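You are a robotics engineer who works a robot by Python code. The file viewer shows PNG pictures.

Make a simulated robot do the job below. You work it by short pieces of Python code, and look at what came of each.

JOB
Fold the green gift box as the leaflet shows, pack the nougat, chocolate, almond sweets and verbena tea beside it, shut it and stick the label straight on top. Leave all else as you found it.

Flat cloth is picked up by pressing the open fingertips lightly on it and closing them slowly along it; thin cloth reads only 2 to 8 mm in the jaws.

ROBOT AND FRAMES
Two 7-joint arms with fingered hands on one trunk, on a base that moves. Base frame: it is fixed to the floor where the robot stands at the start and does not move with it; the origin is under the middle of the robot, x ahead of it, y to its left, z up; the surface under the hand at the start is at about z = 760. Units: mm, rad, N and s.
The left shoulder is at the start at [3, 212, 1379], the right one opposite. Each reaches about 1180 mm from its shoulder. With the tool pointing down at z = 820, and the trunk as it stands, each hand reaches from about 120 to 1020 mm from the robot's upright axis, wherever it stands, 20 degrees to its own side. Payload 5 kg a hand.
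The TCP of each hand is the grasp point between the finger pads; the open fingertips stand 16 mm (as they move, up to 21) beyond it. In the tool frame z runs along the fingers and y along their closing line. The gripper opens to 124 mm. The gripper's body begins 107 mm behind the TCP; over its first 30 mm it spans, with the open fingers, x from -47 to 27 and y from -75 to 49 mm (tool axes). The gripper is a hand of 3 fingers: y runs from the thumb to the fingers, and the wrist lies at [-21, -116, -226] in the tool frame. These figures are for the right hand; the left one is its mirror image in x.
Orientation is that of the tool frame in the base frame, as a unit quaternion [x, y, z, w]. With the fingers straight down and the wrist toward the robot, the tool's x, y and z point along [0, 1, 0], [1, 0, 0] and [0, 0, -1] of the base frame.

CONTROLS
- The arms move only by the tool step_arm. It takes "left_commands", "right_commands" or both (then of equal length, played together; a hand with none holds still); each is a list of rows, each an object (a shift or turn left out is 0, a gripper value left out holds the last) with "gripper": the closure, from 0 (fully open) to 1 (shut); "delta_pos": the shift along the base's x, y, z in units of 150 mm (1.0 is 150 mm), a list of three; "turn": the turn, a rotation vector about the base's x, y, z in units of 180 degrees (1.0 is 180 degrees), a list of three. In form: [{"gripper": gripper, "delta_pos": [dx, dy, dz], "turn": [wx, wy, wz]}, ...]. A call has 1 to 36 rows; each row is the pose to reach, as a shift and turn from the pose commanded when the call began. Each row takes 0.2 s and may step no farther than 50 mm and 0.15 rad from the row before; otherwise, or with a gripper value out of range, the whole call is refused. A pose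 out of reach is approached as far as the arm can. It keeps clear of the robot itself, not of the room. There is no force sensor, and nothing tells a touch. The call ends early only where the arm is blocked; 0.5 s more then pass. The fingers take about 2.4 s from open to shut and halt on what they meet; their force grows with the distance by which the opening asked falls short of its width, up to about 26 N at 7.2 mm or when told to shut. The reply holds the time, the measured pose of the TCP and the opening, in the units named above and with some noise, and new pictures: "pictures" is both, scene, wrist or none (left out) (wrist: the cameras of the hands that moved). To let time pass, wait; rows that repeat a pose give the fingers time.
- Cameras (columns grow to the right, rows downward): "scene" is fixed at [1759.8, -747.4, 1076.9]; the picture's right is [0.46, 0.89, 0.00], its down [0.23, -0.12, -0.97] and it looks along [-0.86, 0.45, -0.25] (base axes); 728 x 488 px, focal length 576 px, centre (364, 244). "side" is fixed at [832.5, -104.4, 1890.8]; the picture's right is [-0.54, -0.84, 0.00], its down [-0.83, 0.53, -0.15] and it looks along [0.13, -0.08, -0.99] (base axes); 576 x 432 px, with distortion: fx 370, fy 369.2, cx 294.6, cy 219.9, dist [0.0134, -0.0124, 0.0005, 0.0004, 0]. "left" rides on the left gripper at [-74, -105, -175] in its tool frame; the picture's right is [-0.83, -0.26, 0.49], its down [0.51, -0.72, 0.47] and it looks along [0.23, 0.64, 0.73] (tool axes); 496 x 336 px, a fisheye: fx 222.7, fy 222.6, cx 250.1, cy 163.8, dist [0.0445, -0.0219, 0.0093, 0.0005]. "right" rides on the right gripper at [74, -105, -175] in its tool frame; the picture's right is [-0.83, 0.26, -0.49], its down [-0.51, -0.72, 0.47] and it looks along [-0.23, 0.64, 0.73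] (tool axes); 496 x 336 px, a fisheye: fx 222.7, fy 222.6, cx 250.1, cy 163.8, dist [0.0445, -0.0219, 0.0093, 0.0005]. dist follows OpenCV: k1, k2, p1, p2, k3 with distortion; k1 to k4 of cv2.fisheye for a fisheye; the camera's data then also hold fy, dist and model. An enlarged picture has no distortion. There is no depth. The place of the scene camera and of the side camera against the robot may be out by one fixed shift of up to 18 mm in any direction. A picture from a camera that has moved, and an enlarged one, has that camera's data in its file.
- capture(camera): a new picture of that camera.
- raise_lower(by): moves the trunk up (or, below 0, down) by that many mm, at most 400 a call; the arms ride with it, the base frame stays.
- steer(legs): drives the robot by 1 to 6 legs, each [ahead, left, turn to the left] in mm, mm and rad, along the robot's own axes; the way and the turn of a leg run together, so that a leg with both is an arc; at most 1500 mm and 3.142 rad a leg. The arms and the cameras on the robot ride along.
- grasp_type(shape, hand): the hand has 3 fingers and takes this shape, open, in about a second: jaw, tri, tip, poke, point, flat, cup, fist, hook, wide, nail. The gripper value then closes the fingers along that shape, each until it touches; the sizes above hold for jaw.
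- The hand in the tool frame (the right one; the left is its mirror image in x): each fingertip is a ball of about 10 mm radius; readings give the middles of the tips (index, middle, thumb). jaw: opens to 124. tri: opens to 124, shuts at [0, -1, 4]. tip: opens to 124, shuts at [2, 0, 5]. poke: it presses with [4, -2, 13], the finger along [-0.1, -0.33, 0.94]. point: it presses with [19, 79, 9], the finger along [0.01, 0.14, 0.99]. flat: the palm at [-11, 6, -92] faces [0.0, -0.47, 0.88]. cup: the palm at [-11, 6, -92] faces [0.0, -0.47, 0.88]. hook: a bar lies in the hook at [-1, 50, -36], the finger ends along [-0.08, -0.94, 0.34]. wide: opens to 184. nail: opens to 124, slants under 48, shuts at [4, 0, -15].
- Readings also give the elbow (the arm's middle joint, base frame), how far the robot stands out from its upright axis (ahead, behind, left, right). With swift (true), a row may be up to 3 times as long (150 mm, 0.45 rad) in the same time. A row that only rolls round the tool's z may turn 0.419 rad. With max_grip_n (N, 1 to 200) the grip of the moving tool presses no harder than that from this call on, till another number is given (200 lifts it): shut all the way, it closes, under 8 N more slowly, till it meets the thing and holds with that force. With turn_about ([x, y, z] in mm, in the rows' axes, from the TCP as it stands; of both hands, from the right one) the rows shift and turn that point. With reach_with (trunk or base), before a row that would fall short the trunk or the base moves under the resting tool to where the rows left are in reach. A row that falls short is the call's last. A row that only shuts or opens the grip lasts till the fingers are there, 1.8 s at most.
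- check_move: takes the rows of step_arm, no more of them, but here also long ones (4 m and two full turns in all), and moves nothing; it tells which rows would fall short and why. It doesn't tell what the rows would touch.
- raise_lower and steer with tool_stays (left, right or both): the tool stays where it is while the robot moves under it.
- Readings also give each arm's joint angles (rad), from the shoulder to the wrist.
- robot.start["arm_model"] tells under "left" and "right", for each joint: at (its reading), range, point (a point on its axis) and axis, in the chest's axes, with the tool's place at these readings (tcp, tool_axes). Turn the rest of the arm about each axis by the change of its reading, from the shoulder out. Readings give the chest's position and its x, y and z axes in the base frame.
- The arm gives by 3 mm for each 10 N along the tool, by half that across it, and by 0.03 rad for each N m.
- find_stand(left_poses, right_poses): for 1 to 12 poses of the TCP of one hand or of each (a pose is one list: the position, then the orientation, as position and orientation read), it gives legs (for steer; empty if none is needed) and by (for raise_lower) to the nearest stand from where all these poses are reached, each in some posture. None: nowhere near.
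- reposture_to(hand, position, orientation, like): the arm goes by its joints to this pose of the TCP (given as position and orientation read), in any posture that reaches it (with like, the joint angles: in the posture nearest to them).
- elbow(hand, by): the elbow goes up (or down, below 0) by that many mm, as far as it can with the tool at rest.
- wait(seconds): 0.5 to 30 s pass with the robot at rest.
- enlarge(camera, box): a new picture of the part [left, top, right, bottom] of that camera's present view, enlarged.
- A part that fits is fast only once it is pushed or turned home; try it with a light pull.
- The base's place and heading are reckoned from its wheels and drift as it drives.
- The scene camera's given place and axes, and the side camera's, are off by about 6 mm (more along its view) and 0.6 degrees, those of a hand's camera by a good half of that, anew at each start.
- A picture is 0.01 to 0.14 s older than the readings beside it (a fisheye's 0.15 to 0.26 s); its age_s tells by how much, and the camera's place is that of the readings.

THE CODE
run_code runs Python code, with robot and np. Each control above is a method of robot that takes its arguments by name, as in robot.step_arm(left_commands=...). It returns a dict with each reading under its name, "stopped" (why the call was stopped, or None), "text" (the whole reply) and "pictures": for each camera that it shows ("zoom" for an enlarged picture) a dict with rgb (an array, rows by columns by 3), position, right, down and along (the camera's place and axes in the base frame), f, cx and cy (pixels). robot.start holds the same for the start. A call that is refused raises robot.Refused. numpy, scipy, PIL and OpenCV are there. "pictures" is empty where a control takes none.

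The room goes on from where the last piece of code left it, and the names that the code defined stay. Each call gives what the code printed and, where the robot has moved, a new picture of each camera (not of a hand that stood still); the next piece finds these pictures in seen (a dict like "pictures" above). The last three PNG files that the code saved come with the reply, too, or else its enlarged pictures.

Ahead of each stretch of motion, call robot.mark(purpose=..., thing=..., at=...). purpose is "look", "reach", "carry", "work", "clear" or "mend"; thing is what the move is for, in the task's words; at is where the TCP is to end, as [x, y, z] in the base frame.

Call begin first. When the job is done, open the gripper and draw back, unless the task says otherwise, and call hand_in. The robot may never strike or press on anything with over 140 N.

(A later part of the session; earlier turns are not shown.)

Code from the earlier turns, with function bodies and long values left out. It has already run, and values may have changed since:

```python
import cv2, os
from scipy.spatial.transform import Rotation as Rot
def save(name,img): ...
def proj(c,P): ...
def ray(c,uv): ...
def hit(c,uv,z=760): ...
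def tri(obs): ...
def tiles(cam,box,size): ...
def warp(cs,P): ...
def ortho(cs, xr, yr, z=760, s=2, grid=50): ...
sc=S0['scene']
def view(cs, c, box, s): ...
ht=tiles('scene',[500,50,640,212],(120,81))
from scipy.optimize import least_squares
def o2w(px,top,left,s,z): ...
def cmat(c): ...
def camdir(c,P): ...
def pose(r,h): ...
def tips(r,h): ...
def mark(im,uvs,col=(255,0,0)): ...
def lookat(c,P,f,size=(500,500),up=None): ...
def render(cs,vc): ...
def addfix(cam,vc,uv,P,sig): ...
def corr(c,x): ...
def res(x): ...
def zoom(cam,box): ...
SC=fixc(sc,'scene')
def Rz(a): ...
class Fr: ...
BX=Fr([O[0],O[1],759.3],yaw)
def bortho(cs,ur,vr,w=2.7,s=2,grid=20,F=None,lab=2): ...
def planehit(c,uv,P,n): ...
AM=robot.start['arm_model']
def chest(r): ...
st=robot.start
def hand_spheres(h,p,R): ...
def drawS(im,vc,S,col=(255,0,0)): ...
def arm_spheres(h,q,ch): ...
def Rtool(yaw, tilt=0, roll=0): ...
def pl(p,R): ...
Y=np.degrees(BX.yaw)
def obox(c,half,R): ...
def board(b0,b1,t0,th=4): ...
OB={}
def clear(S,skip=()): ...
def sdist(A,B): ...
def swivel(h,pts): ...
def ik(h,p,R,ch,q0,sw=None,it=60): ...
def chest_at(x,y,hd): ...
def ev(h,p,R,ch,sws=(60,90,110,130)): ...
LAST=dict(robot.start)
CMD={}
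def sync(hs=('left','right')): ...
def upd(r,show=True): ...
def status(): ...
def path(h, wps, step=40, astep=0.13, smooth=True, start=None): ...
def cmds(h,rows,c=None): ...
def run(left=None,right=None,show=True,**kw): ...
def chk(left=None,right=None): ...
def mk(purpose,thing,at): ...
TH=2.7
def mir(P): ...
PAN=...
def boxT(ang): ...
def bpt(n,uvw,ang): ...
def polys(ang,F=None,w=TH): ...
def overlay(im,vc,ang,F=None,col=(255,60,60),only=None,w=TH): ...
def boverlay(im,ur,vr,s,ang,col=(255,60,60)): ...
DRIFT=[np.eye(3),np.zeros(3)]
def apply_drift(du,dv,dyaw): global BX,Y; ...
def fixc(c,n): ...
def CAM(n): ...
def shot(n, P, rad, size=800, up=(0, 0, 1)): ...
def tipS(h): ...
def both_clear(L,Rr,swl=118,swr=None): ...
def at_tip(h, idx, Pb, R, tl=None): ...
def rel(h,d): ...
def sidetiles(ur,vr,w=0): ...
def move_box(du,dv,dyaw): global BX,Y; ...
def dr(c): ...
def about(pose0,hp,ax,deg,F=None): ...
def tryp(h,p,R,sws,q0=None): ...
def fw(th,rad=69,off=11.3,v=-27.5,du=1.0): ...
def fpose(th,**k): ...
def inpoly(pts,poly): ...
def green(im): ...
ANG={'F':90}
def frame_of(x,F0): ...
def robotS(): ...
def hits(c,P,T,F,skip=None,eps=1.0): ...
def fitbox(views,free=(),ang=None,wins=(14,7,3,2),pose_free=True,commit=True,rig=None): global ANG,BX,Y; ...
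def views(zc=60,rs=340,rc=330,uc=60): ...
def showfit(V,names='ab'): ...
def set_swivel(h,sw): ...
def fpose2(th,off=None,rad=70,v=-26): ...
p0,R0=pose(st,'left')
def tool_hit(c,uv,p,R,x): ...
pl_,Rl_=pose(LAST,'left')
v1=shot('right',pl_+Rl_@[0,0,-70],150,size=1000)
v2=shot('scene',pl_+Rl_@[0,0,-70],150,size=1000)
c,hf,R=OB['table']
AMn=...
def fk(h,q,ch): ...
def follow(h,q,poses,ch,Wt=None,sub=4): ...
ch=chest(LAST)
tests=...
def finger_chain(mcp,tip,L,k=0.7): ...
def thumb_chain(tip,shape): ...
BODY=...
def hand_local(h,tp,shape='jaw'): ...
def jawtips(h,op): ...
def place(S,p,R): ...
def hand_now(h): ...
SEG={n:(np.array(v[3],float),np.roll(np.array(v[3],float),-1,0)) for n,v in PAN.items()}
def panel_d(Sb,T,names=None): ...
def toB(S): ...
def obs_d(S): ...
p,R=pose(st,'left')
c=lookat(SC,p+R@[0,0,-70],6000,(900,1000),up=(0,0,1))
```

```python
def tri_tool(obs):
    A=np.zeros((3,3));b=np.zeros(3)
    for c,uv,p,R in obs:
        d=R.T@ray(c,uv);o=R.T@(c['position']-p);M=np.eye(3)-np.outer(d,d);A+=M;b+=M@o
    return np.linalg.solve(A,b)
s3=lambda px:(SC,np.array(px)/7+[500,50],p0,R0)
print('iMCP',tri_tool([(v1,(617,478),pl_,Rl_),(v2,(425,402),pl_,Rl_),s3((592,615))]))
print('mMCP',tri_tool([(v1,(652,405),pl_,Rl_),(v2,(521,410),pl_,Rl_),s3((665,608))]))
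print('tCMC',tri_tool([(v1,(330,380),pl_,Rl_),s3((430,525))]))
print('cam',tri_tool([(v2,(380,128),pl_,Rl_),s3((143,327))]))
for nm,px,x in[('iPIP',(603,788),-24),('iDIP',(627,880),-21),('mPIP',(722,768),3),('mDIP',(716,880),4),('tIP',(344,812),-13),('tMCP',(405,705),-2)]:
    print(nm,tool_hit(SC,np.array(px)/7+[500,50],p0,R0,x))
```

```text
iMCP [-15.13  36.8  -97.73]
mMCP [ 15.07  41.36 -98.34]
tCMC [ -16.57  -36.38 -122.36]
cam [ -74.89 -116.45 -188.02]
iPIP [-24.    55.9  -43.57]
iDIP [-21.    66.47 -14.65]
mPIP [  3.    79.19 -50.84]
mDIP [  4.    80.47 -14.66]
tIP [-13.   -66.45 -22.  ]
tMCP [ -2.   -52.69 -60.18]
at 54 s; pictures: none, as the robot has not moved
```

```python
def thumb_chain(tip,shape):
    tip=np.array(tip,float);cmc=np.array([14,-37,-121.]);d=tip[1:]-cmc[1:];D=np.linalg.norm(d);L=(63,40,25)
    fs=np.radians(np.linspace(0,80,81));k=2.0 if shape=='nail' else 0.8
    ex=L[0]+L[1]*np.cos(fs)+L[2]*np.cos(fs*(1+k));ey=L[1]*np.sin(fs)+L[2]*np.sin(fs*(1+k))
    rr=np.hypot(ex,ey);n=int(np.argmin(rr))+1;f=np.interp(-D,-rr[:n],fs[:n]);a0=np.arctan2(d[0],d[1])-np.arctan2(np.interp(f,fs,ey),np.interp(f,fs,ex))
    m=cmc[1:]+L[0]*np.array([np.sin(a0),np.cos(a0)]);ip=m+L[1]*np.array([np.sin(a0+f),np.cos(a0+f)])
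    xs=lambda s:cmc[0]+(tip[0]-cmc[0])*s
    m=np.r_[xs(.55),m];ip=np.r_[xs(.87),ip]
    return [(*tip,10.5),(*((tip+ip)/2),10),(*ip,13),(*((ip+m)/2),12),(*m,14),(*(m*.6+cmc*.4),19),(*(m*.25+cmc*.75),19)]
BODY=[(x,y,z,r) for xa,xb,y,z,r in((10,-12,20,-103,20),(7,-16,-8,-116,20),(2,-21,-34,-131,21),(-8,-30,-58,-147,21)) for x in(xa,xb)]+[(-21,-72,-166,38),(75,-114,-186,20),(55,-102,-179,8),(35,-91,-173,8),(18,-81,-169,10)]
def hand_local(h,tp,shape='jaw'):
    sx=1 if h=='right' else -1;tp=np.array(tp,float)*[sx,1,1]
    S=np.array(finger_chain((15,36,-98),tp[0],(58,31,19.5))+finger_chain((-15,41,-98),tp[1],(61,36,20))+thumb_chain(tp[2],shape)+BODY)
    return S*[sx,1,1,1]
def hand_spheres(h,p,R): return place(np.array(BODY+[(10,-42,-88,21),(14,37,-98,14),(-15,41,-98,14)])*[1 if h=='right' else -1,1,1,1],p,R)
def arm_S(pts,axs):
    d=(pts[4]-pts[5])/np.linalg.norm(pts[4]-pts[5])
    return np.vstack([np.c_[pts[1]+np.outer(np.linspace(.25,1,6),pts[3]-pts[1]),np.full(6,58)],np.c_[pts[3]+np.outer([.5,1],pts[4]-pts[3]),[48,48]],
      np.c_[pts[5]+np.outer([250,210,175,140,105,60],d),[55,68,76,78,72,52]],np.c_[pts[5]+np.outer([22,-22],axs[5]),[48,48]],np.r_[pts[6],38][None]])
def pen(d,m): return np.maximum(m-d,0).ravel()
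def other_S(h,q,S,ch):
    p,R,pts,axs=fk(h,q,ch);return np.vstack([arm_S(pts,axs),place(S,p,R)])
def opt(h,x0,cost,ch,shapeS=None,other=None,ang=None,contact=(),xprev=None,mbox=5,mobs=15,moth=15,wsm=8,skipp=(),verbose=True,nfev=60,oprange=(0,124)):
    # x = 7 joints + opening/100
    T=boxT(ang);rg=AMn[h]['rg'];names=[n for n in PAN if n not in skipp]
    def parts(x):
        p,R,pts,axs=fk(h,x[:7],ch);Sl=hand_local(h,jawtips(h,x[7]*100)) if shapeS is None else shapeS
        Hs=place(Sl,p,R);S=np.vstack([Hs,arm_S(pts,axs)]);pd=np.array(list(panel_d(toB(S),T,names).values()))
        m=np.full(len(S),float(mbox));m[23:]+=6
        for i,mm in contact: m[i]=mm
        od=obs_d(S);mo=np.full(len(S),float(mobs));mo[:23]=4;mo[len(Hs):]+=8
        dd=np.linalg.norm(S[:,None,:3]-other[None,:,:3],axis=2)-S[:,None,3]-other[None,:,3] if other is not None else np.array([[1e3]])
        return p,R,pts,Hs,pd,m,od,mo,dd
    def rs(x):
        p,R,pts,Hs,pd,m,od,mo,dd=parts(x)
        o=[cost(p,R,toB(Hs),T,pts,x),pen(pd.min(0),m)*3,pen(od.min(0),mo)*3,pen(dd.min(1),moth)*3,[max(0,0.45-x[3])*100,max(0,0.3-abs(x[5]))*40]]
        o.append((x-(x0 if xprev is None else xprev))*wsm)
        return np.concatenate(o)
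    lo=np.r_[rg[:,0]+.12,oprange[0]/100-1e-6];hi=np.r_[rg[:,1]-.12,oprange[1]/100+1e-6]
    so=least_squares(rs,np.clip(x0,lo+1e-7,hi-1e-7),bounds=(lo,hi),max_nfev=nfev,diff_step=None)
    x=so.x;p,R,pts,Hs,pd,m,od,mo,dd=parts(x)
    if verbose:
        v=pd.min(0)-m;i=int(np.argmin(v));j=np.unravel_index(np.argmin(od-mo),od.shape)
        print('   q',x,'sw %.0f'%swivel(h,pts),'| box %.0f s%d %s'%(pd.min(0)[i],i,names[int(np.argmin(pd[:,i]))]),'| obs %.0f s%d %s'%(od[j],j[1],list(OB)[j[0]]),'| oth %.0f'%dd.min(),'wrist',BX.b(pts[5]).round())
    return x,p,R,toB(Hs)
def loc(P,T,n): return (P-T[n][1])@T[n][0]
def Rb(z,y):
    z=np.array(z,float);z/=np.linalg.norm(z);y=np.array(y,float);y-=z*(y@z);y/=np.linalg.norm(y)
    return BX.R@np.stack([np.cross(y,z),y,z],1)
chn=chest(LAST)
def chfwd(d): return (chn[0]+Rz(.24)@[d,0,0],chn[1])
SPL=hand_local('left',LAST['left_fingertips'],'point')
def c_back(p,R,Hb,T,pts,x):
    a=loc(Hb[0,:3],T,'B');b=loc(Hb[8,:3],T,'B')
    return np.array([(a[2]+10)*4,max(0,a[0]-165)*0.5,max(0,-110-a[1])*0.8,max(0,160-a[0])*.5,(swivel('right',pts)-45)*0.03])
for d in(70,):
    ch=chfwd(d);R=Rb([0,.87,-.5],[0,-.5,-.87]);p=BX.w([170,-115,-10])-R@jawtips('right',55)[0]
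    q,e=ik('right',p,R,ch,[1,.3,-1,.8,0.5,-1,2],60,it=150);print(q,e)
    ql,e=ik('left',*pose(LAST,'left'),ch,LAST['left_joint angles'],110);oth=other_S('left',ql,SPL,ch)
    x=np.r_[q,.55];PLAN=[]
    for th in(0,15,30,45,60,75,90,100,110,120):
        x,p,R,Hb=opt('right',x,c_back,ch,other=None,ang={'F':90,'B':th},contact=((0,-1),(8,-1),(1,0),(9,0),(2,1),(10,1)),mbox=3,wsm=4)
        T=boxT({'B':th});print(th,'idx',loc(Hb[0,:3],T,'B'),'mid',loc(Hb[8,:3],T,'B'),'z',R[:,2]@BX.R,'y',R[:,1]@BX.R,'holder clear %.0f'%np.min(list(panel_d(toB(oth),T,['B','lid','dL','eBL','tuck']).values())),'hands %.0f'%sdist(oth,other_S('right',x[:7],hand_local('right',jawtips('right',x[7]*100)),ch)))
        PLAN.append((th,x,p,R))
```

```text
[ 1.05  0.33 -1.    0.74  1.35 -1.33  1.53] 0.0033350357080728127
   q [ 0.98  0.32 -0.83  0.63  1.46 -1.28  1.1   0.38] sw 53 | box 3 s14 eBR | obs 14 s8 table | oth 1000 wrist [ 114. -288.  191.]
0 idx [ 165.32 -110.2   -10.01] mid [ 142.22 -113.1   -15.87] z [-0.06  0.94 -0.32] y [ 0.25 -0.3  -0.92] holder clear 38 hands 157
   q [ 0.98  0.32 -0.81  0.66  1.48 -1.33  1.09  0.37] sw 51 | box 3 s14 eBR | obs 13 s8 table | oth 1000 wrist [ 120. -289.  207.]
15 idx [ 165.01 -102.49  -10.  ] mid [ 141.25 -105.92   -9.84] z [-0.09  0.95 -0.29] y [ 0.26 -0.26 -0.93] holder clear 38 hands 156
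   q [ 0.95  0.36 -0.77  0.73  1.52 -1.31  0.85  0.36] sw 51 | box -1 s8 B | obs 26 s47 leaflet | oth 1000 wrist [ 109. -300.  215.]
30 idx [ 165.03 -100.93  -10.01] mid [ 142.07 -107.89   -8.98] z [-0.19  0.94 -0.3 ] y [ 0.48 -0.18 -0.86] holder clear 38 hands 151
   q [ 0.96  0.28 -0.57  0.58  1.43 -1.41  0.44  0.1 ] sw 39 | box -1 s8 B | obs 23 s47 leaflet | oth 1000 wrist [ 114. -323.  202.]
45 idx [ 159.84 -104.97  -10.04] mid [ 138.14 -115.19   -8.94] z [-0.33  0.9  -0.3 ] y [ 0.66 -0.01 -0.75] holder clear 38 hands 155
   q [ 0.96  0.27 -0.48  0.61  1.34 -1.5   0.19  0.12] sw 34 | box -1 s8 eBR | obs 23 s47 leaflet | oth 1000 wrist [ 121. -327.  226.]
60 idx [ 165.04 -110.08  -10.02] mid [ 145.35 -123.79   -8.97] z [-0.45  0.8  -0.4 ] y [ 0.77  0.12 -0.63] holder clear 36 hands 160
   q [ 1.26  0.09 -1.14  0.42  1.14 -1.73  0.82  0.  ] sw 64 | box -5 s16 lid | obs 72 s10 table | oth 1000 wrist [ 228. -151.  318.]
75 idx [169.9  -86.86 -19.82] mid [ 170.38 -104.2    -3.22] z [-0.7   0.47 -0.54] y [ 0.28 -0.51 -0.81] holder clear 30 hands 142
   q [ 1.27  0.17 -1.29  0.54  1.46 -1.64 -0.88 -0.  ] sw 72 | box 2 s16 dR | obs 70 s10 table | oth 1000 wrist [ 218. -155.  318.]
90 idx [ 168.41 -110.61  -10.61] mid [ 158.07 -122.77  -28.55] z [-0.6  -0.31 -0.74] y [ 0.26  0.8  -0.54] holder clear 12 hands 142
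   q [ 1.24  0.16 -1.23  0.55  1.46 -1.67 -0.88  0.  ] sw 69 | box 3 s16 lid | obs 62 s10 table | oth 1000 wrist [ 212. -148.  302.]
100 idx [160.   -89.26 -10.  ] mid [ 145.32 -100.71  -25.16] z [-0.63 -0.26 -0.73] y [ 0.23  0.83 -0.5 ] holder clear -10 hands 117
   q [ 1.2   0.14 -1.18  0.56  1.47 -1.72 -0.88 -0.  ] sw 65 | box 0 s0 lid | obs 59 s10 table | oth 1000 wrist [ 209. -124.  289.]
110 idx [159.99 -54.26 -10.  ] mid [141.55 -64.48 -21.49] z [-0.66 -0.22 -0.71] y [ 0.19  0.87 -0.45] holder clear -20 hands 81
   q [ 1.17  0.11 -1.14  0.57  1.48 -1.75 -0.87 -0.  ] sw 62 | box 0 s0 lid | obs 54 s10 table | oth 1000 wrist [ 204. -100.  274.]
120 idx [159.99 -20.45 -10.  ] mid [138.93 -29.45 -17.19] z [-0.69 -0.2  -0.7 ] y [ 0.16  0.9  -0.41] holder clear -20 hands 46
at 54 s; pictures: none, as the robot has not moved
```

```python
def c_back(p,R,Hb,T,pts,x):
    a=loc(Hb[0,:3],T,'B');b=loc(Hb[8,:3],T,'B')
    return np.array([(a[2]+10)*4,(b[2]+10)*.5,max(0,a[0]-168)*0.5,max(0,-110-a[1])*0.8,max(0,160-a[0])*.5,(swivel('right',pts)-45)*0.03,(x[7]-.5)*10])
ch=chfwd(70);x=PLAN[0][1].copy();x[7]=.5;PL2=[];thp=0;p,R=PLAN[0][2:]
for th in(0,15,30,45,60,75,90,100,110,120,130):
    p,R,_=about([p,R,0],[77,0,1.35],[0,-1,0],th-thp);thp=th;xp=x.copy()
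    x[:7]=follow('right',x[:7],[(p,R)],ch,sub=10)[-1]
    x,p,R,Hb=opt('right',x,c_back,ch,ang={'F':90,'B':th},contact=((0,-1),(8,-1),(1,0),(9,0),(2,1),(10,1)),mbox=3,wsm=3,oprange=(35,124),xprev=(xp+x)/2)
    T=boxT({'B':th});print(th,'idx',loc(Hb[0,:3],T,'B'),'mid',loc(Hb[8,:3],T,'B'),'z',R[:,2]@BX.R,'y',R[:,1]@BX.R)
    PL2.append((th,x.copy(),p,R))
SPR=SPL*[-1,1,1,1]
for h,Sx,sg in(('left',SPL,1),('right',SPR,-1)):
  for thm in(120,135):
    def c_hold(p,R,Hb,T,pts,x):
        t=Hb[0];up=(R[:,1]@[0,0,1])
        return np.array([(t[2]-12)*4,max(0,sg*t[1]-60)*.2,max(0,-25-t[0])*.5,max(0,0.12-up)*300,max(0,swivel(h,pts)-115)*1.])
    R=Rtool(Y-80*sg,20,0);p=BX.w([-40,110*sg,12])-R@Sx[0,:3];q,e=ik(h,p,R,ch,LAST[h+'_joint angles'],115 if sg==1 else 50,it=150)
    x,p,R,Hb=opt(h,np.r_[q,0],c_hold,ch,shapeS=Sx,ang={'F':90,'B':thm},contact=((0,-2),(1,0)),mbox=4,wsm=1)
    print(h,thm,'tip',Hb[0,:3],'z',R[:,2]@BX.R,'y',R[:,1]@BX.R)
```

```text
q [ 1.05  0.24 -0.83  0.45  1.45 -1.37  1.1   0.44] sw 51 | box 3 s14 eBR | obs 16 s8 table | oth 1000 wrist [ 137. -288.  197.]
0 idx [ 168.31 -110.42   -9.97] mid [ 144.62 -112.76  -13.12] z [-0.07  0.95 -0.31] y [ 0.13 -0.3  -0.95]
   q [ 0.95  0.36 -0.78  0.75  1.46 -1.29  1.15  0.48] sw 51 | box 3 s13 eBR | obs 31 s47 leaflet | oth 1000 wrist [ 107. -292.  212.]
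15 idx [ 168.04 -110.     -9.99] mid [ 144.14 -112.31  -10.4 ] z [-0.03  0.96 -0.29] y [ 0.27 -0.27 -0.92]
   q [ 0.81  0.43 -0.67  1.    1.42 -1.18  1.06  0.48] sw 47 | box 3 s13 eBR | obs 23 s47 leaflet | oth 1000 wrist [  63. -289.  217.]
30 idx [ 166.16 -104.84  -10.01] mid [ 142.39 -108.24   -9.84] z [-0.01  0.95 -0.31] y [ 0.49 -0.26 -0.83]
   q [ 0.68  0.49 -0.59  1.18  1.44 -1.02  0.91  0.49] sw 47 | box 3 s4 dR | obs 23 s48 leaflet | oth 1000 wrist [  11. -292.  210.]
45 idx [ 166.36 -107.79  -10.  ] mid [ 142.68 -111.81   -9.74] z [ 0.05  0.95 -0.31] y [ 0.69 -0.26 -0.67]
   q [ 0.55  0.51 -0.49  1.29  1.51 -0.86  0.67  0.5 ] sw 45 | box 3 s4 dR | obs 32 s48 leaflet | oth 1000 wrist [ -38. -293.  190.]
60 idx [ 167.42 -110.01  -10.  ] mid [ 143.82 -114.46   -9.69] z [ 0.12  0.94 -0.31] y [ 0.84 -0.26 -0.47]
   q [ 0.47  0.53 -0.46  1.33  1.69 -0.78  0.3   0.56] sw 46 | box 3 s5 dR | obs 24 s47 rcup | oth 1000 wrist [ -74. -300.  166.]
75 idx [ 162.3  -110.01  -10.01] mid [ 139.13 -116.3    -9.41] z [ 0.13  0.94 -0.33] y [ 0.95 -0.22 -0.24]
   q [ 0.59  0.61 -0.57  1.54  1.21 -1.17  1.78  0.68] sw 50 | box -2 s10 eBR | obs 70 s50 leaflet | oth 1000 wrist [ -44. -259.  292.]
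90 idx [ 163.62 -118.36   -9.91] mid [ 154.96 -113.91   12.04] z [ 0.29  0.9  -0.32] y [ 0.25 -0.39 -0.89]
   q [ 0.5   0.65 -0.55  1.63  1.18 -1.02  1.7   0.68] sw 51 | box -2 s10 eBR | obs 75 s50 leaflet | oth 1000 wrist [ -86. -255.  274.]
100 idx [ 162.77 -116.76   -9.97] mid [ 154.59 -112.94   12.28] z [ 0.32  0.9  -0.3 ] y [ 0.38 -0.41 -0.83]
   q [ 0.38  0.67 -0.5   1.69  1.18 -0.84  1.57  0.68] sw 52 | box -2 s10 eBR | obs 51 s12 table | oth 1000 wrist [-131. -255.  242.]
110 idx [ 162.77 -116.76   -9.97] mid [ 154.59 -112.93   12.28] z [ 0.36  0.9  -0.24] y [ 0.52 -0.41 -0.75]
   q [ 0.27  0.67 -0.46  1.7   1.26 -0.64  1.37  0.68] sw 53 | box -2 s10 eBR | obs 53 s47 rcup | oth 1000 wrist [-169. -255.  202.]
120 idx [ 162.77 -116.76   -9.97] mid [ 154.59 -112.93   12.28] z [ 0.4   0.9  -0.17] y [ 0.64 -0.41 -0.65]
   q [ 0.2   0.66 -0.44  1.66  1.54 -0.52  1.    0.74] sw 54 | box -1 s10 eBR | obs 24 s48 rcup | oth 1000 wrist [-196. -263.  161.]
130 idx [ 162.67 -116.39  -10.04] mid [ 155.22 -112.53   12.46] z [ 0.39  0.92 -0.09] y [ 0.74 -0.37 -0.56]
   q [ 1.29  0.86 -1.97  1.63  2.74 -0.31 -2.53  0.  ] sw 110 | box 10 s24 dL | obs 3 s0 table | oth 1000 wrist [ 14. 338. 198.]
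left 120 tip [-33.42 108.04  12.66] z [ 0.4  -0.4  -0.83] y [-0.56 -0.82  0.12]
   q [ 1.2   0.84 -1.86  1.47  2.74 -0.57 -2.17  0.  ] sw 108 | box 4 s7 dL | obs 3 s0 table | oth 1000 wrist [ 55. 364. 169.]
left 135 tip [-31.9  123.59  12.68] z [ 0.09 -0.37 -0.93] y [-0.35 -0.88  0.32]
   q [ 0.57  0.5  -0.57  1.19  1.7  -1.3  -1.51  0.  ] sw 48 | box 6 s22 eFR | obs 3 s0 table | oth 1000 wrist [ -38. -291.  148.]
right 120 tip [-25.   -24.62  12.72] z [ 0.02  0.37 -0.93] y [0.25 0.9  0.37]
   q [ 0.5   0.6  -0.56  1.37  1.57 -1.33 -1.07  0.  ] sw 52 | box -6 s16 F | obs 21 s50 leaflet | oth 1000 wrist [ -75. -300.  179.]
right 135 tip [-67.55 -51.53  12.88] z [-0.22  0.29 -0.93] y [0.47 0.87 0.16]
at 54 s; pictures: none, as the robot has not moved
```

```python
RB=Fr([181.3,-167.3,0],0.24)
def robo_overlay(vc):
    im=vc['rgb'].copy()
    for z in(760,):
        for yy in(-100,100):
            for xx in(0,50,100,150,200):
                uv=proj(vc,RB.w([xx,yy,z]));cv2.drawMarker(im,(int(uv[0]),int(uv[1])),(255,0,0),cv2.MARKER_CROSS,7,1);cv2.putText(im,str(xx),(int(uv[0])+3,int(uv[1])),0,.4,(255,255,0),1)
    return im
vc=shot('scene',RB.w([0,0,800]),330,size=(900,900));save('a.png',robo_overlay(vc));vA=vc
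vc=shot('side',RB.w([170,0,760]),300,size=(900,900));save('b.png',robo_overlay(vc))
print(vA['right']@RB.R,vA['along']@RB.R)
```

```text
[0.55 0.84 0.  ] [-0.82  0.54 -0.16]
at 54 s; pictures: a.png, b.png
```

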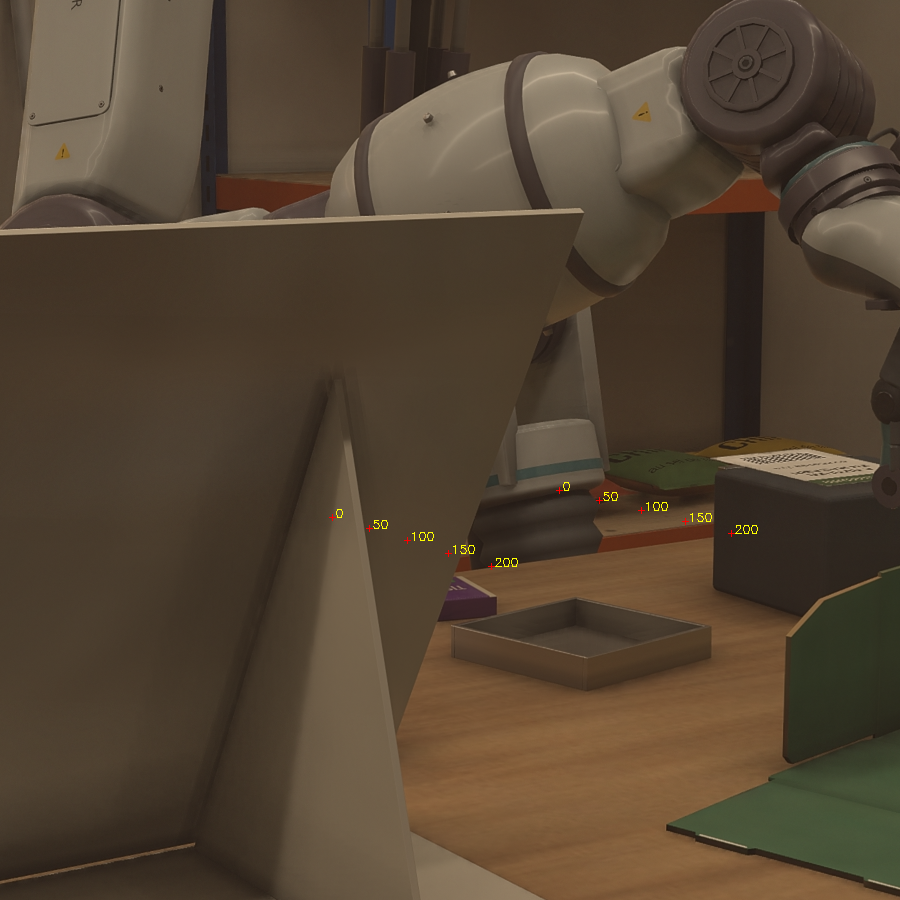

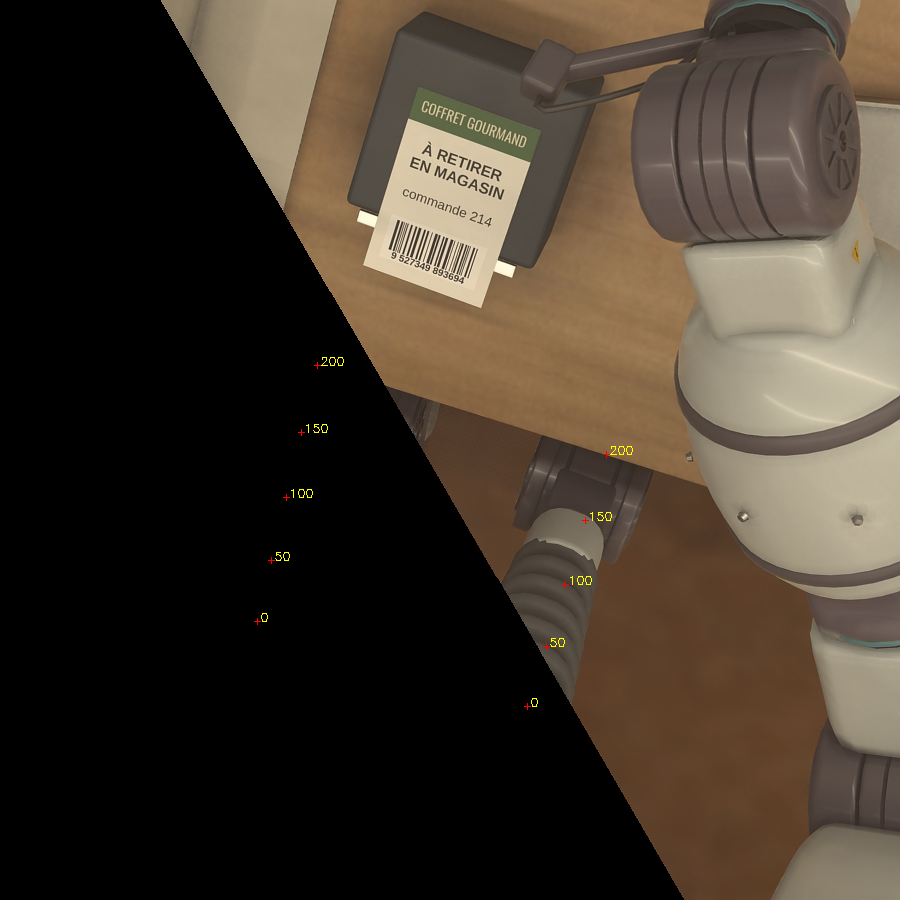

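```python
ch=chfwd(100)
def c_back(p,R,Hb,T,pts,x):
    l=loc(Hb[:,:3],T,'B');a=l[0];b=l[8]
    return np.array([(a[2]+10)*4,max(0,b[2]+9)*6,min(0,b[2]+13)*1,max(0,a[0]-168)*0.35,max(0,-110-a[1])*0.8,max(0,160-a[0])*.5,(swivel('right',pts)-50)*0.03,(x[7]-.5)*10,max(0,20-l[16,2])*2])
x=PL2[0][1].copy();PL3=[];thp=0;p,R=PL2[0][2:]
for th in(0,15,30,45,60,70,80,90,100,110,120):
    p,R,_=about([p,R,0],[77,0,1.35],[0,-1,0],th-thp);thp=th;xp=x.copy()
    x[:7]=follow('right',x[:7],[(p,R)],ch,sub=10)[-1]
    x,p,R,Hb=opt('right',x,c_back,ch,ang={'F':90,'B':th},contact=((0,-1),(8,-1),(1,0),(9,0),(2,1),(10,1)),mbox=3,wsm=6,oprange=(35,124),xprev=(xp+x)/2 if th else x,nfev=100)
    T=boxT({'B':th});print(th,'idx',loc(Hb[0,:3],T,'B'),'mid',loc(Hb[8,:3],T,'B'),'z',R[:,2]@BX.R,'y',R[:,1]@BX.R)
    PL3.append((th,x.copy(),p,R))
for thm in(100,110,135):
    h='left';Sx=SPL;sg=1
    def c_hold(p,R,Hb,T,pts,x):
        t=Hb[0];up=(R[:,1]@[0,0,1])
        return np.array([(t[2]-12)*4,max(0,t[1]+20)*.15,max(0,-15-t[0])*.5,max(0,0.14-up)*300,max(0,swivel(h,pts)-115)*1.])
    R=Rtool(Y-90,20,0);p=BX.w([-40,110 if thm>120 else 20,12])-R@Sx[0,:3];q,e=ik(h,p,R,ch,LAST[h+'_joint angles'],115,it=150)
    x,p,R,Hb=opt(h,np.r_[q,0],c_hold,ch,shapeS=Sx,ang={'F':90,'B':thm},contact=((0,-2),(1,0)),mbox=4,wsm=1,nfev=100)
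    print(h,thm,'tip',Hb[0,:3],'z',R[:,2]@BX.R,'y',R[:,1]@BX.R)
```

```text
q [ 0.96  0.34 -0.82  0.69  1.46 -1.38  1.21  0.47] sw 52 | box 3 s14 eBR | obs 16 s8 table | oth 1000 wrist [ 139. -292.  195.]
0 idx [ 168.12 -110.05  -10.  ] mid [ 144.43 -112.48  -13.05] z [-0.08  0.95 -0.29] y [ 0.13 -0.28 -0.95]
   q [ 0.88  0.41 -0.77  0.9   1.45 -1.31  1.2   0.48] sw 52 | box 3 s4 dR | obs 23 s46 leaflet | oth 1000 wrist [ 113. -290.  212.]
15 idx [ 166.83 -106.44  -10.  ] mid [ 143.02 -109.5   -10.32] z [-0.07  0.95 -0.29] y [ 0.27 -0.27 -0.92]
   q [ 0.77  0.46 -0.67  1.11  1.31 -1.25  1.1   0.45] sw 48 | box 3 s4 dR | obs 23 s47 leaflet | oth 1000 wrist [  78. -282.  233.]
30 idx [ 159.76 -109.05  -10.05] mid [ 136.59 -115.24   -8.99] z [-0.09  0.91 -0.4 ] y [ 0.49 -0.31 -0.82]
   q [ 0.64  0.52 -0.59  1.29  1.33 -1.08  0.96  0.48] sw 48 | box -1 s8 B | obs 23 s48 leaflet | oth 1000 wrist [  23. -287.  226.]
45 idx [ 159.96 -110.03  -10.02] mid [ 136.88 -116.58   -8.99] z [-0.01  0.92 -0.4 ] y [ 0.69 -0.28 -0.67]
   q [ 0.51  0.55 -0.5   1.4   1.4  -0.9   0.74  0.49] sw 47 | box -1 s8 B | obs 31 s48 leaflet | oth 1000 wrist [ -30. -290.  205.]
60 idx [ 159.93 -110.05  -10.03] mid [ 136.91 -116.78   -8.99] z [ 0.07  0.92 -0.39] y [ 0.84 -0.27 -0.47]
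   q [ 0.41  0.54 -0.43  1.44  1.48 -0.79  0.54  0.49] sw 45 | box -1 s8 B | obs 33 s47 rcup | oth 1000 wrist [ -64. -290.  183.]
70 idx [ 159.91 -110.05  -10.03] mid [ 136.88 -116.77   -8.99] z [ 0.14  0.92 -0.37] y [ 0.91 -0.27 -0.32]
   q [ 0.38  0.53 -0.39  1.43  1.59 -0.79  0.26  0.47] sw 44 | box 3 s5 dR | obs 23 s50 leaflet | oth 1000 wrist [ -75. -300.  171.]
80 idx [ 159.8  -110.09  -10.05] mid [ 137.37 -118.6    -8.99] z [ 0.12  0.91 -0.4 ] y [ 0.97 -0.2  -0.16]
   q [ 0.4   0.65 -0.55  1.46  1.85 -0.58 -0.01  0.38] sw 55 | box 3 s6 dR | obs 23 s50 leaflet | oth 1000 wrist [ -96. -297.  158.]
90 idx [ 158.76 -110.8   -10.25] mid [ 137.04 -120.95   -8.92] z [ 0.18  0.88 -0.44] y [ 0.98 -0.2   0.01]
   q [ 0.51  0.8  -0.88  1.46  2.53 -0.41 -0.63  0.5 ] sw 73 | box 9 s23 dR | obs 23 s48 rcup | oth 1000 wrist [-119. -303.  137.]
100 idx [ 157.14 -113.3   -10.59] mid [ 135.8  -124.16   -8.78] z [ 0.21  0.87 -0.45] y [ 0.98 -0.16  0.15]
   q [ 0.44  0.82 -0.8   1.51  2.68 -0.43 -0.91  0.45] sw 73 | box 8 s23 dR | obs 23 s51 leaflet | oth 1000 wrist [-142. -312.  140.]
110 idx [ 180.73 -120.79  -10.83] mid [ 159.91 -132.55   -8.63] z [ 0.26  0.85 -0.45] y [ 0.95 -0.14  0.29]
   q [ 0.29  0.78 -0.57  1.56  2.36 -0.53 -0.84  0.64] sw 66 | box 8 s23 dR | obs 23 s50 leaflet | oth 1000 wrist [-165. -323.  148.]
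120 idx [ 194.2  -125.5   -11.07] mid [ 174.64 -139.19   -8.58] z [ 0.25  0.81 -0.53] y [ 0.92 -0.04  0.39]
   q [ 1.06  0.71 -1.75  1.51  2.74 -0.29 -1.59  0.  ] sw 98 | box 4 s10 base | obs 3 s0 table | oth 1000 wrist [ 22. 254. 135.]
left 100 tip [-15.27 -16.29  12.73] z [-0.17 -0.4  -0.9 ] y [ 0.2  -0.91  0.37]
   q [ 1.1   0.76 -1.81  1.6   2.44 -0.23 -0.82  0.  ] sw 101 | box 4 s12 base | obs 3 s0 table | oth 1000 wrist [  4. 270. 151.]
left 110 tip [-17.74   5.46  12.77] z [-0.41 -0.39 -0.83] y [ 0.52 -0.84  0.14]
   q [ 1.19  0.9  -1.88  1.58  2.74 -0.46 -2.11  0.  ] sw 109 | box 4 s13 eBL | obs 3 s0 table | oth 1000 wrist [ 45. 369. 170.]
left 135 tip [-27.62 124.56  12.65] z [ 0.08 -0.34 -0.94] y [-0.26 -0.91  0.31]
at 54 s; pictures: none, as the robot has not moved
```

```python
def sim(L=None,Rr=None,angs=None,SL=None,SR=None,ch=None,verbose=True,skip={'left':(),'right':()},q0=None):
    ch=ch or chest(LAST);n=max(len(L or []),len(Rr or []));res={};SS={};QQ={}
    for h,rows,Sx in(('left',L,SL),('right',Rr,SR)):
        moving=bool(rows);rows=list(rows or [CMD[h]]);rows+=[rows[-1]]*(n-len(rows))
        qs=follow(h,(q0 or {}).get(h,LAST[h+'_joint angles']),[(a[0],a[1]) for a in rows],ch);QQ[h]=qs;SS[h]=[];bo=(1e9,);bb=(1e9,);er=0
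        for i,(q,a) in enumerate(zip(qs,rows)):
            p,R,pts,axs=fk(h,q,ch);er=max(er,np.linalg.norm(p-a[0]))
            Sl=Sx if Sx is not None else (hand_local(h,jawtips(h,124*(1-a[2]))) if LAST[h+'_shape']=='jaw' and moving else hand_local(h,LAST[h+'_fingertips'],LAST[h+'_shape']))
            S=np.vstack([place(Sl,a[0],a[1]),arm_S(pts,axs)]);SS[h].append(S)
            od=obs_d(S);od[list(OB).index('table'),:23]+=20;j=np.unravel_index(np.argmin(od),od.shape);bo=min(bo,(round(od[j]),i,int(j[1]),list(OB)[j[0]]))
            an=ANG if angs is None else (angs[min(i,len(angs)-1)] if isinstance(angs,list) else angs)
            pd=panel_d(toB(S),boxT(an));pa=np.array(list(pd.values()));pa[:,list(skip.get(h,()))]=1e3;j=np.unravel_index(np.argmin(pa),pa.shape);bb=min(bb,(round(pa[j]),i,int(j[1]),list(pd)[j[0]]))
        rg=AMn[h]['rg'];lim=min(np.min(np.array(qs)-rg[:,0]),np.min(rg[:,1]-np.array(qs)))
        if verbose: print(h,'obs',bo,'box',bb,'ikerr %.1f'%er,'lim %.2f'%lim,'|q6|min %.2f'%np.abs(np.array(qs)[:,5]).min(),'sw end %.0f'%swivel(h,pts),'q',qs[-1])
    d=[sdist(a,b) for a,b in zip(SS['left'],SS['right'])]
    if verbose: print('between %.0f at %d of %d'%(min(d),int(np.argmin(d)),n))
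    return {h:QQ[h][-1] for h in QQ}
RH1=Rb([-0.38,-0.36,-0.85],[0.45,-0.87,0.16]);TPL=SPL[0,:3]
L=path('left',[(rel('left',[0,0,22]),)],step=12)
Rr=path('right',[(BX.w([-40,-75,150]),Rtool(Y-8,4))],step=35)
sim(L,Rr,skip={'left':(0,1,2)})
mk('reach','green gift box: back wall',Rr[-1][0])
r=run(L,Rr,show=False)
r=robot.grasp_type(shape='jaw',hand='right');CMD['right'][2]=0.0;upd(r,False)
r=robot.steer(legs=[[100,0,0]],tool_stays='left');upd(r,False);print(r['stopped'],r['robot x, y, heading']);sync();status()
```

```text
left obs (22, 0, 0, 'table') box (23, 0, 18, 'base') ikerr 0.0 lim 0.51 |q6|min 0.25 sw end 112 q [ 1.41  0.6  -2.04  1.39  2.35 -0.25 -1.13]
right obs (123, 2, 41, 'div') box (32, 0, 16, 'F') ikerr 0.0 lim 0.58 |q6|min 1.33 sw end 28 q [ 0.42  0.35 -0.42  1.93  0.19 -1.38  0.41]
between 94 at 0 of 3
None [276.7, -142.2, 0.244]
left point tcp(box) [ 24.31 104.81  11.9 ] err [0. 0. 0.] [0. 0. 0.] open 119.0 sw 122 (95, 'lfin1')
    tips(tool) [[-18.9, 77.2, -0.2], [13.9, -8.7, -68.8], [-22.8, 36.4, -33.2]] box [[16.2, 26.6, 23.1], [35.4, 125.0, 78.8], [6.0, 70.7, 49.9]] q [1.545, 0.651, -2.311, 1.691, 2.302, 0.019, -1.007]
right jaw tcp(box) [ 57.02 -94.59 148.3 ] err [0. 0. 0.] [0. 0. 0.] open 116.7 sw 27 (98, 'knob')
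    tips(tool) [[8.3, 70.6, 3.9], [-16.4, 72.5, 4.8], [-0.1, -71.9, 1.8]] box [[128.2, -96.0, 149.3], [126.8, -120.8, 148.5], [-13.9, -84.9, 141.6]] q [0.412, 0.344, -0.419, 1.937, 0.182, -1.382, 0.412]
at 60 s; pictures: scene, right, left, side
```

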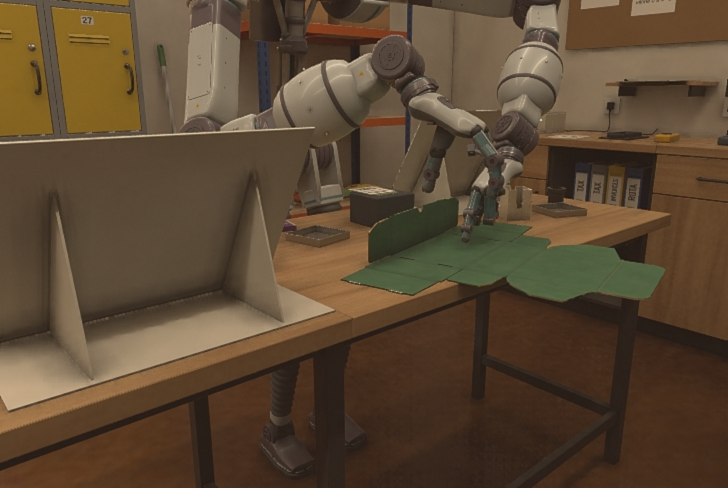

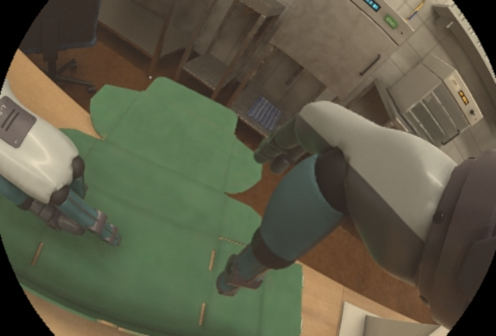

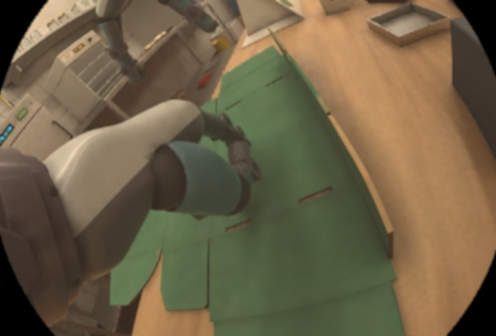

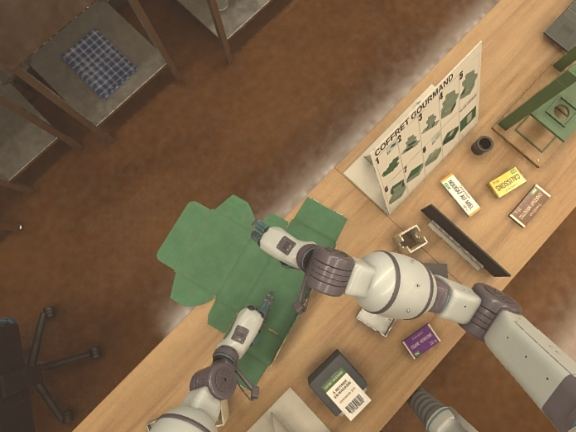

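```python
V=views(uc=100);fitbox(V,['F'])
VR=[shot('right',BX.w([200,20,0]),330,size=(1100,900)),shot('right',BX.w([20,-170,0]),170,size=(800,800))]
VL=[shot('left',BX.w([0,0,0]),260,size=(1100,1100))]
Fr_,_=fitbox(VR,commit=False);Fl_,_=fitbox(VL,['F'],commit=False)
save('a.png',overlay(VR[0]['rgb'],VR[0],ANG));save('b.png',overlay(VR[1]['rgb'],VR[1],ANG));save('c.png',overlay(VL[0]['rgb'],VL[0],ANG))
```

```text
fit [-0.82  2.02  0.03] {'F': 90.6} med res 0.28 {'base': 1, 'F': 31, 'lid': 8, 'tuck': 92, 'eBL': 34, 'eFL': 28, 'dL': 57, 'SL': 9, 'IL': 29, 'eBR': 29, 'dR': 53, 'SR': 9, 'IR': 74, 'B': 2, 'eFR': 13, 'spR': 1}
fit [ 0.86 -0.44  0.  ] {} med res 0.23 {'B': 3, 'lid': 4, 'tuck': 46, 'eBL': 10, 'dL': 29, 'eBR': 18, 'dR': 27, 'F': 13, 'eFR': 6, 'SR': 1, 'IR': 27}
fit [ 3.77  1.77 -0.73] {'F': 87.0} med res 0.57 {'F': 17, 'lid': 1, 'eBL': 5, 'eFL': 12, 'dL': 6, 'SL': 1, 'eBR': 3, 'SR': 5, 'spR': 1, 'IR': 36}
at 93 s; pictures: a.png, b.png, c.png
```

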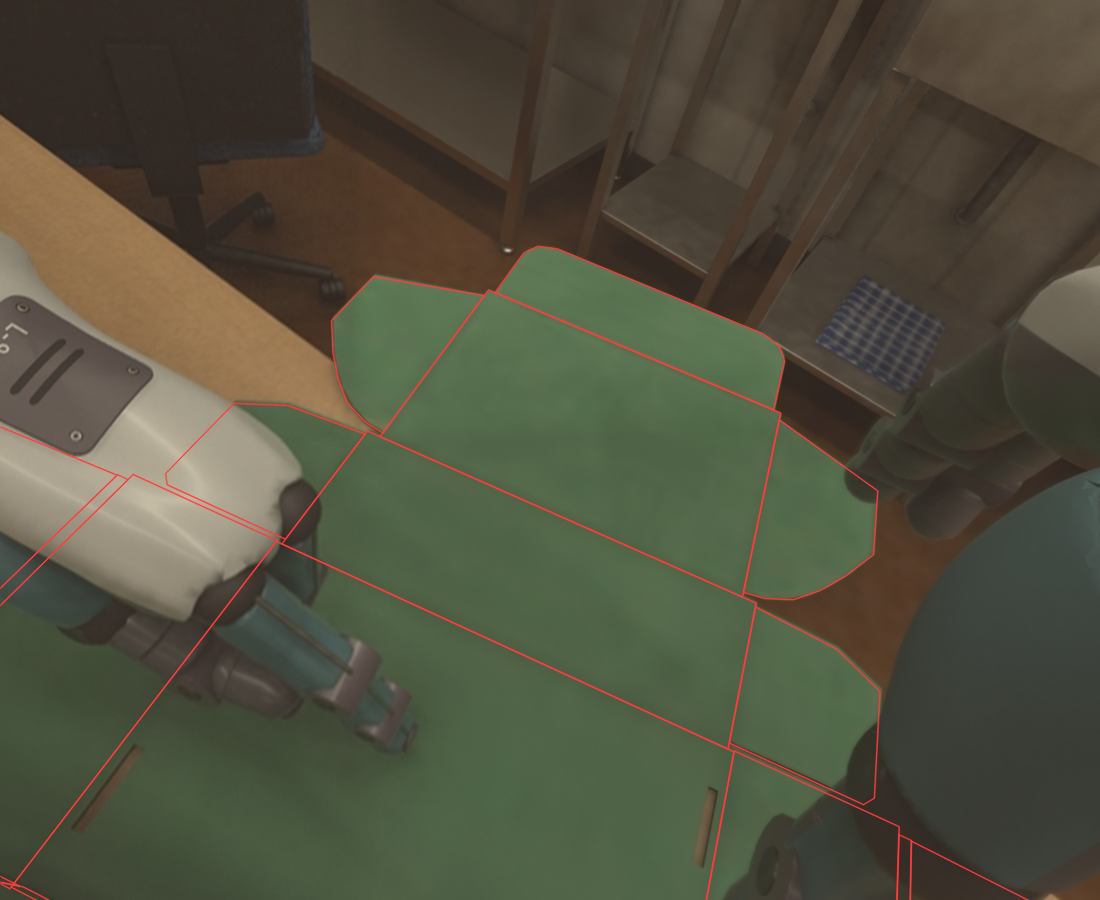

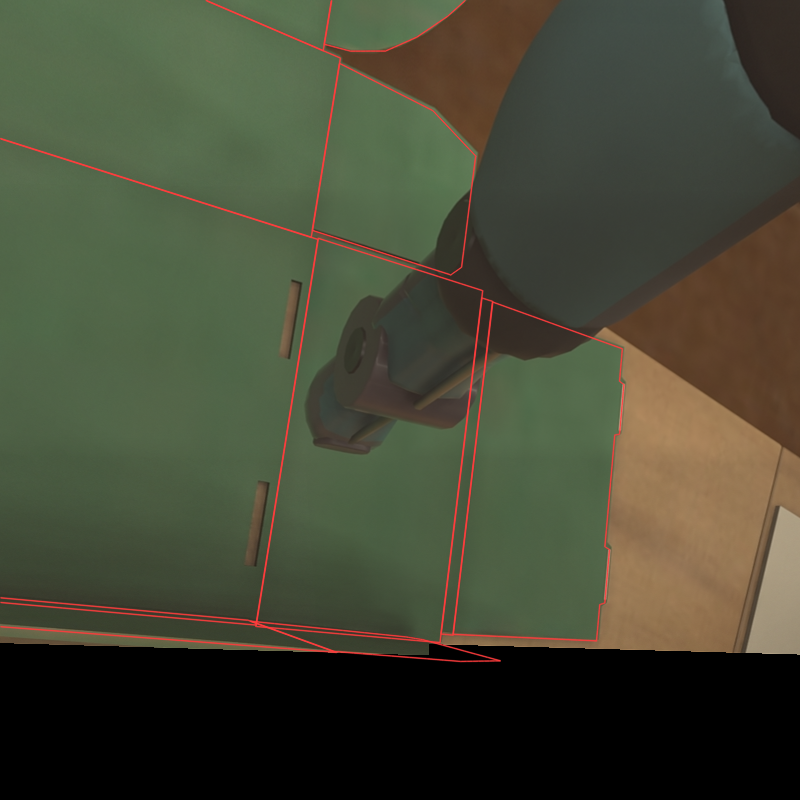

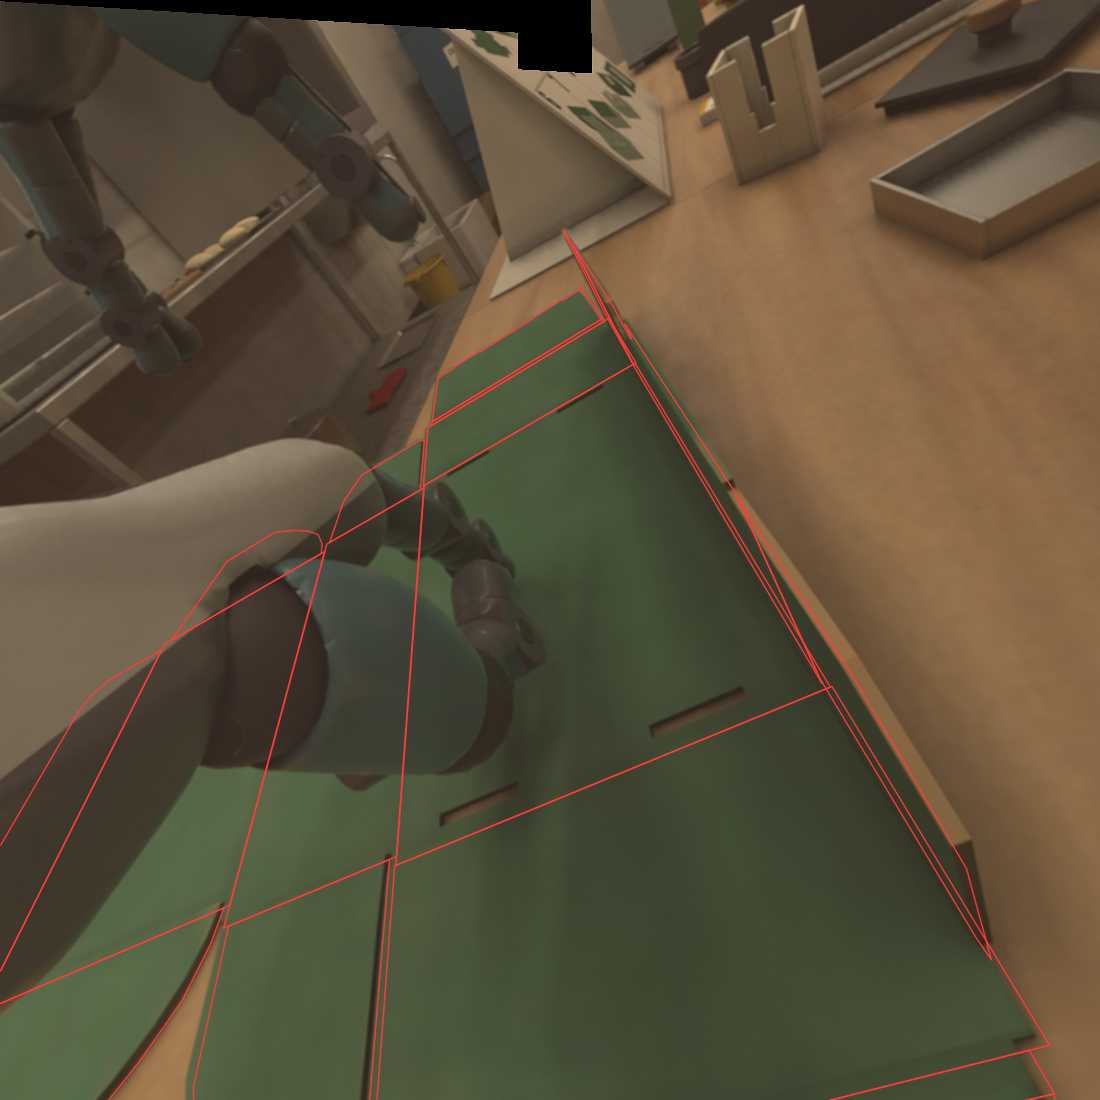

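```python
apply_drift(0.9,-0.4,0)
ch=chest(LAST)
def c_back(p,R,Hb,T,pts,x):
    l=loc(Hb[:,:3],T,'B');a=l[0];b=l[8]
    return np.array([(a[2]+10)*4,max(0,b[2]+9.5)*6,min(0,b[2]+12)*2,(a[0]-174)*2,(a[1]+116)*2,(swivel('right',pts)-62)*0.08,max(0,20-l[16,2])*2])
x=PL3[0][1].copy();x[7]=.5;PL4=[];thp=0;p,R=PL3[0][2:]
for th in(0,15,30,45,60,75,90,100,110):
    p,R,_=about([p,R,0],[77,0,1.35],[0,-1,0],th-thp);thp=th;xp=x.copy()
    x[:7]=follow('right',x[:7],[(p,R)],ch,sub=10)[-1]
    x,p,R,Hb=opt('right',x,c_back,ch,ang={'F':90,'B':th},contact=((0,-1),(8,-1),(1,0),(9,0),(2,1),(10,1)),mbox=4,mobs=22,wsm=8,oprange=(50,50),xprev=(xp*.3+x*.7) if th else x,nfev=100)
    T=boxT({'B':th});print(th,'idx',loc(Hb[0,:3],T,'B'),'mid',loc(Hb[8,:3],T,'B'),'z',R[:,2]@BX.R@T['B'][0],'y',R[:,1]@BX.R@T['B'][0])
    PL4.append((th,x.copy(),p,R))
for thm in(108,):
    h='left';Sx=SPL
    def c_hold(p,R,Hb,T,pts,x):
        t=Hb[0];up=(R[:,1]@[0,0,1])
        return np.array([(t[2]-12)*4,max(0,t[1]+10)*.15,max(0,-15-t[0])*.5,max(0,0.14-up)*300,max(0,swivel(h,pts)-110)*1.])
    R=Rtool(Y-90,20,0);p=BX.w([-40,20,12])-R@Sx[0,:3];q,e=ik(h,p,R,ch,[1.1,.76,-1.8,1.6,2.4,-.3,-.8],105,it=150)
    x,p,R,Hb=opt(h,np.r_[q,0],c_hold,ch,shapeS=Sx,ang={'F':90,'B':thm},contact=((0,-2),(1,0)),mbox=6,wsm=1,nfev=100)
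    print(h,thm,'tip',Hb[0,:3],'z',R[:,2]@BX.R,'y',R[:,1]@BX.R);RH1=R;PH1=Hb[0,:3]
L=path('left',[(BX.w(PH1+[0,0,10])-RH1@TPL,RH1),(BX.w(PH1+[0,0,-10])-RH1@TPL,RH1)],step=10,astep=.06)
sim(L,None,skip={'left':(0,1,2)});chk(L)
```

```text
q [ 0.97  0.34 -0.84  0.69  1.47 -1.38  1.28  0.5 ] sw 54 | box 4 s4 dR | obs 35 s46 leaflet | oth 1000 wrist [ 145. -295.  199.]
0 idx [ 174.   -116.     -9.99] mid [ 150.11 -117.42  -12.05] z [-0.05  0.95 -0.29] y [ 0.08 -0.29 -0.95]
   q [ 0.84  0.38 -0.63  0.94  1.3  -1.37  1.3   0.5 ] sw 44 | box 4 s4 dR | obs 30 s46 leaflet | oth 1000 wrist [ 115. -290.  222.]
15 idx [ 173.94 -116.07  -10.14] mid [ 150.   -117.73   -9.47] z [-0.1   0.95 -0.3 ] y [-0.03 -0.31 -0.95]
   q [ 0.64  0.38 -0.39  1.18  1.17 -1.28  1.19  0.5 ] sw 34 | box 4 s4 dR | obs 30 s47 leaflet | oth 1000 wrist [  56. -290.  224.]
30 idx [ 173.97 -116.11  -10.12] mid [ 150.03 -117.74   -9.49] z [-0.09  0.95 -0.3 ] y [-0.03 -0.31 -0.95]
   q [ 0.52  0.44 -0.37  1.33  1.27 -1.07  1.03  0.5 ] sw 37 | box 4 s4 dR | obs 30 s48 leaflet | oth 1000 wrist [  -0. -292.  209.]
45 idx [ 173.99 -116.02  -10.04] mid [ 150.04 -117.66   -9.49] z [-0.09  0.95 -0.3 ] y [-0.02 -0.3  -0.95]
   q [ 0.42  0.47 -0.34  1.41  1.42 -0.89  0.76  0.5 ] sw 38 | box 4 s4 dR | obs 32 s46 rcup | oth 1000 wrist [ -47. -295.  186.]
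60 idx [ 173.98 -116.02  -10.05] mid [ 150.09 -118.31   -9.48] z [-0.12  0.95 -0.28] y [-0.02 -0.29 -0.96]
   q [ 0.4   0.63 -0.53  1.48  1.7  -0.61  0.47  0.5 ] sw 53 | box 3 s4 dR | obs 30 s50 leaflet | oth 1000 wrist [ -83. -293.  171.]
75 idx [ 173.67 -116.14  -10.86] mid [ 150.11 -120.53   -9.28] z [-0.21  0.94 -0.28] y [-0.03 -0.29 -0.96]
   q [ 0.5   0.79 -0.83  1.49  2.4  -0.37 -0.23  0.5 ] sw 71 | box 3 s5 dR | obs 30 s50 leaflet | oth 1000 wrist [-113. -297.  148.]
90 idx [ 173.36 -116.94  -11.65] mid [ 150.34 -123.21   -8.94] z [-0.3   0.92 -0.24] y [-0.06 -0.27 -0.96]
   q [ 0.53  0.84 -0.93  1.5   2.71 -0.36 -0.66  0.5 ] sw 77 | box 3 s6 dR | obs 30 s50 leaflet | oth 1000 wrist [-126. -303.  143.]
100 idx [ 173.19 -117.07  -12.12] mid [ 151.07 -125.8    -8.78] z [-0.4   0.9  -0.16] y [-0.08 -0.22 -0.97]
   q [ 0.48  0.86 -0.88  1.53  2.72 -0.36 -0.87  0.5 ] sw 77 | box 8 s23 dR | obs 30 s51 leaflet | oth 1000 wrist [-142. -308.  144.]
110 idx [ 175.08 -120.97  -12.26] mid [ 154.41 -132.61   -8.56] z [-0.52  0.85 -0.08] y [-0.11 -0.16 -0.98]
   q [ 1.11  0.78 -1.81  1.61  2.41 -0.24 -0.92  0.  ] sw 101 | box 6 s12 base | obs 3 s0 table | oth 1000 wrist [  8. 274. 154.]
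left 108 tip [-18.6   11.49  12.76] z [-0.34 -0.36 -0.87] y [ 0.44 -0.88  0.19]
left obs (13, 10, 0, 'table') box (-4, 10, 12, 'base') ikerr 0.0 lim 0.29 |q6|min 0.00 sw end 102 q [ 1.11  0.76 -1.83  1.59  2.49 -0.24 -1.01]
right obs (99, 0, 41, 'knob') box (74, 0, 16, 'F') ikerr 0.0 lim 0.57 |q6|min 1.39 sw end 27 q [ 0.41  0.34 -0.42  1.94  0.18 -1.39  0.41]
between 116 at 4 of 11
check: every row is in reach
left fingertips at the last pose, as now bent (base frame): [[822.0, -42.0, 766.0], [782.0, 62.0, 794.0], [792.0, -6.0, 789.0]]
at 95 s; pictures: scene, side
```

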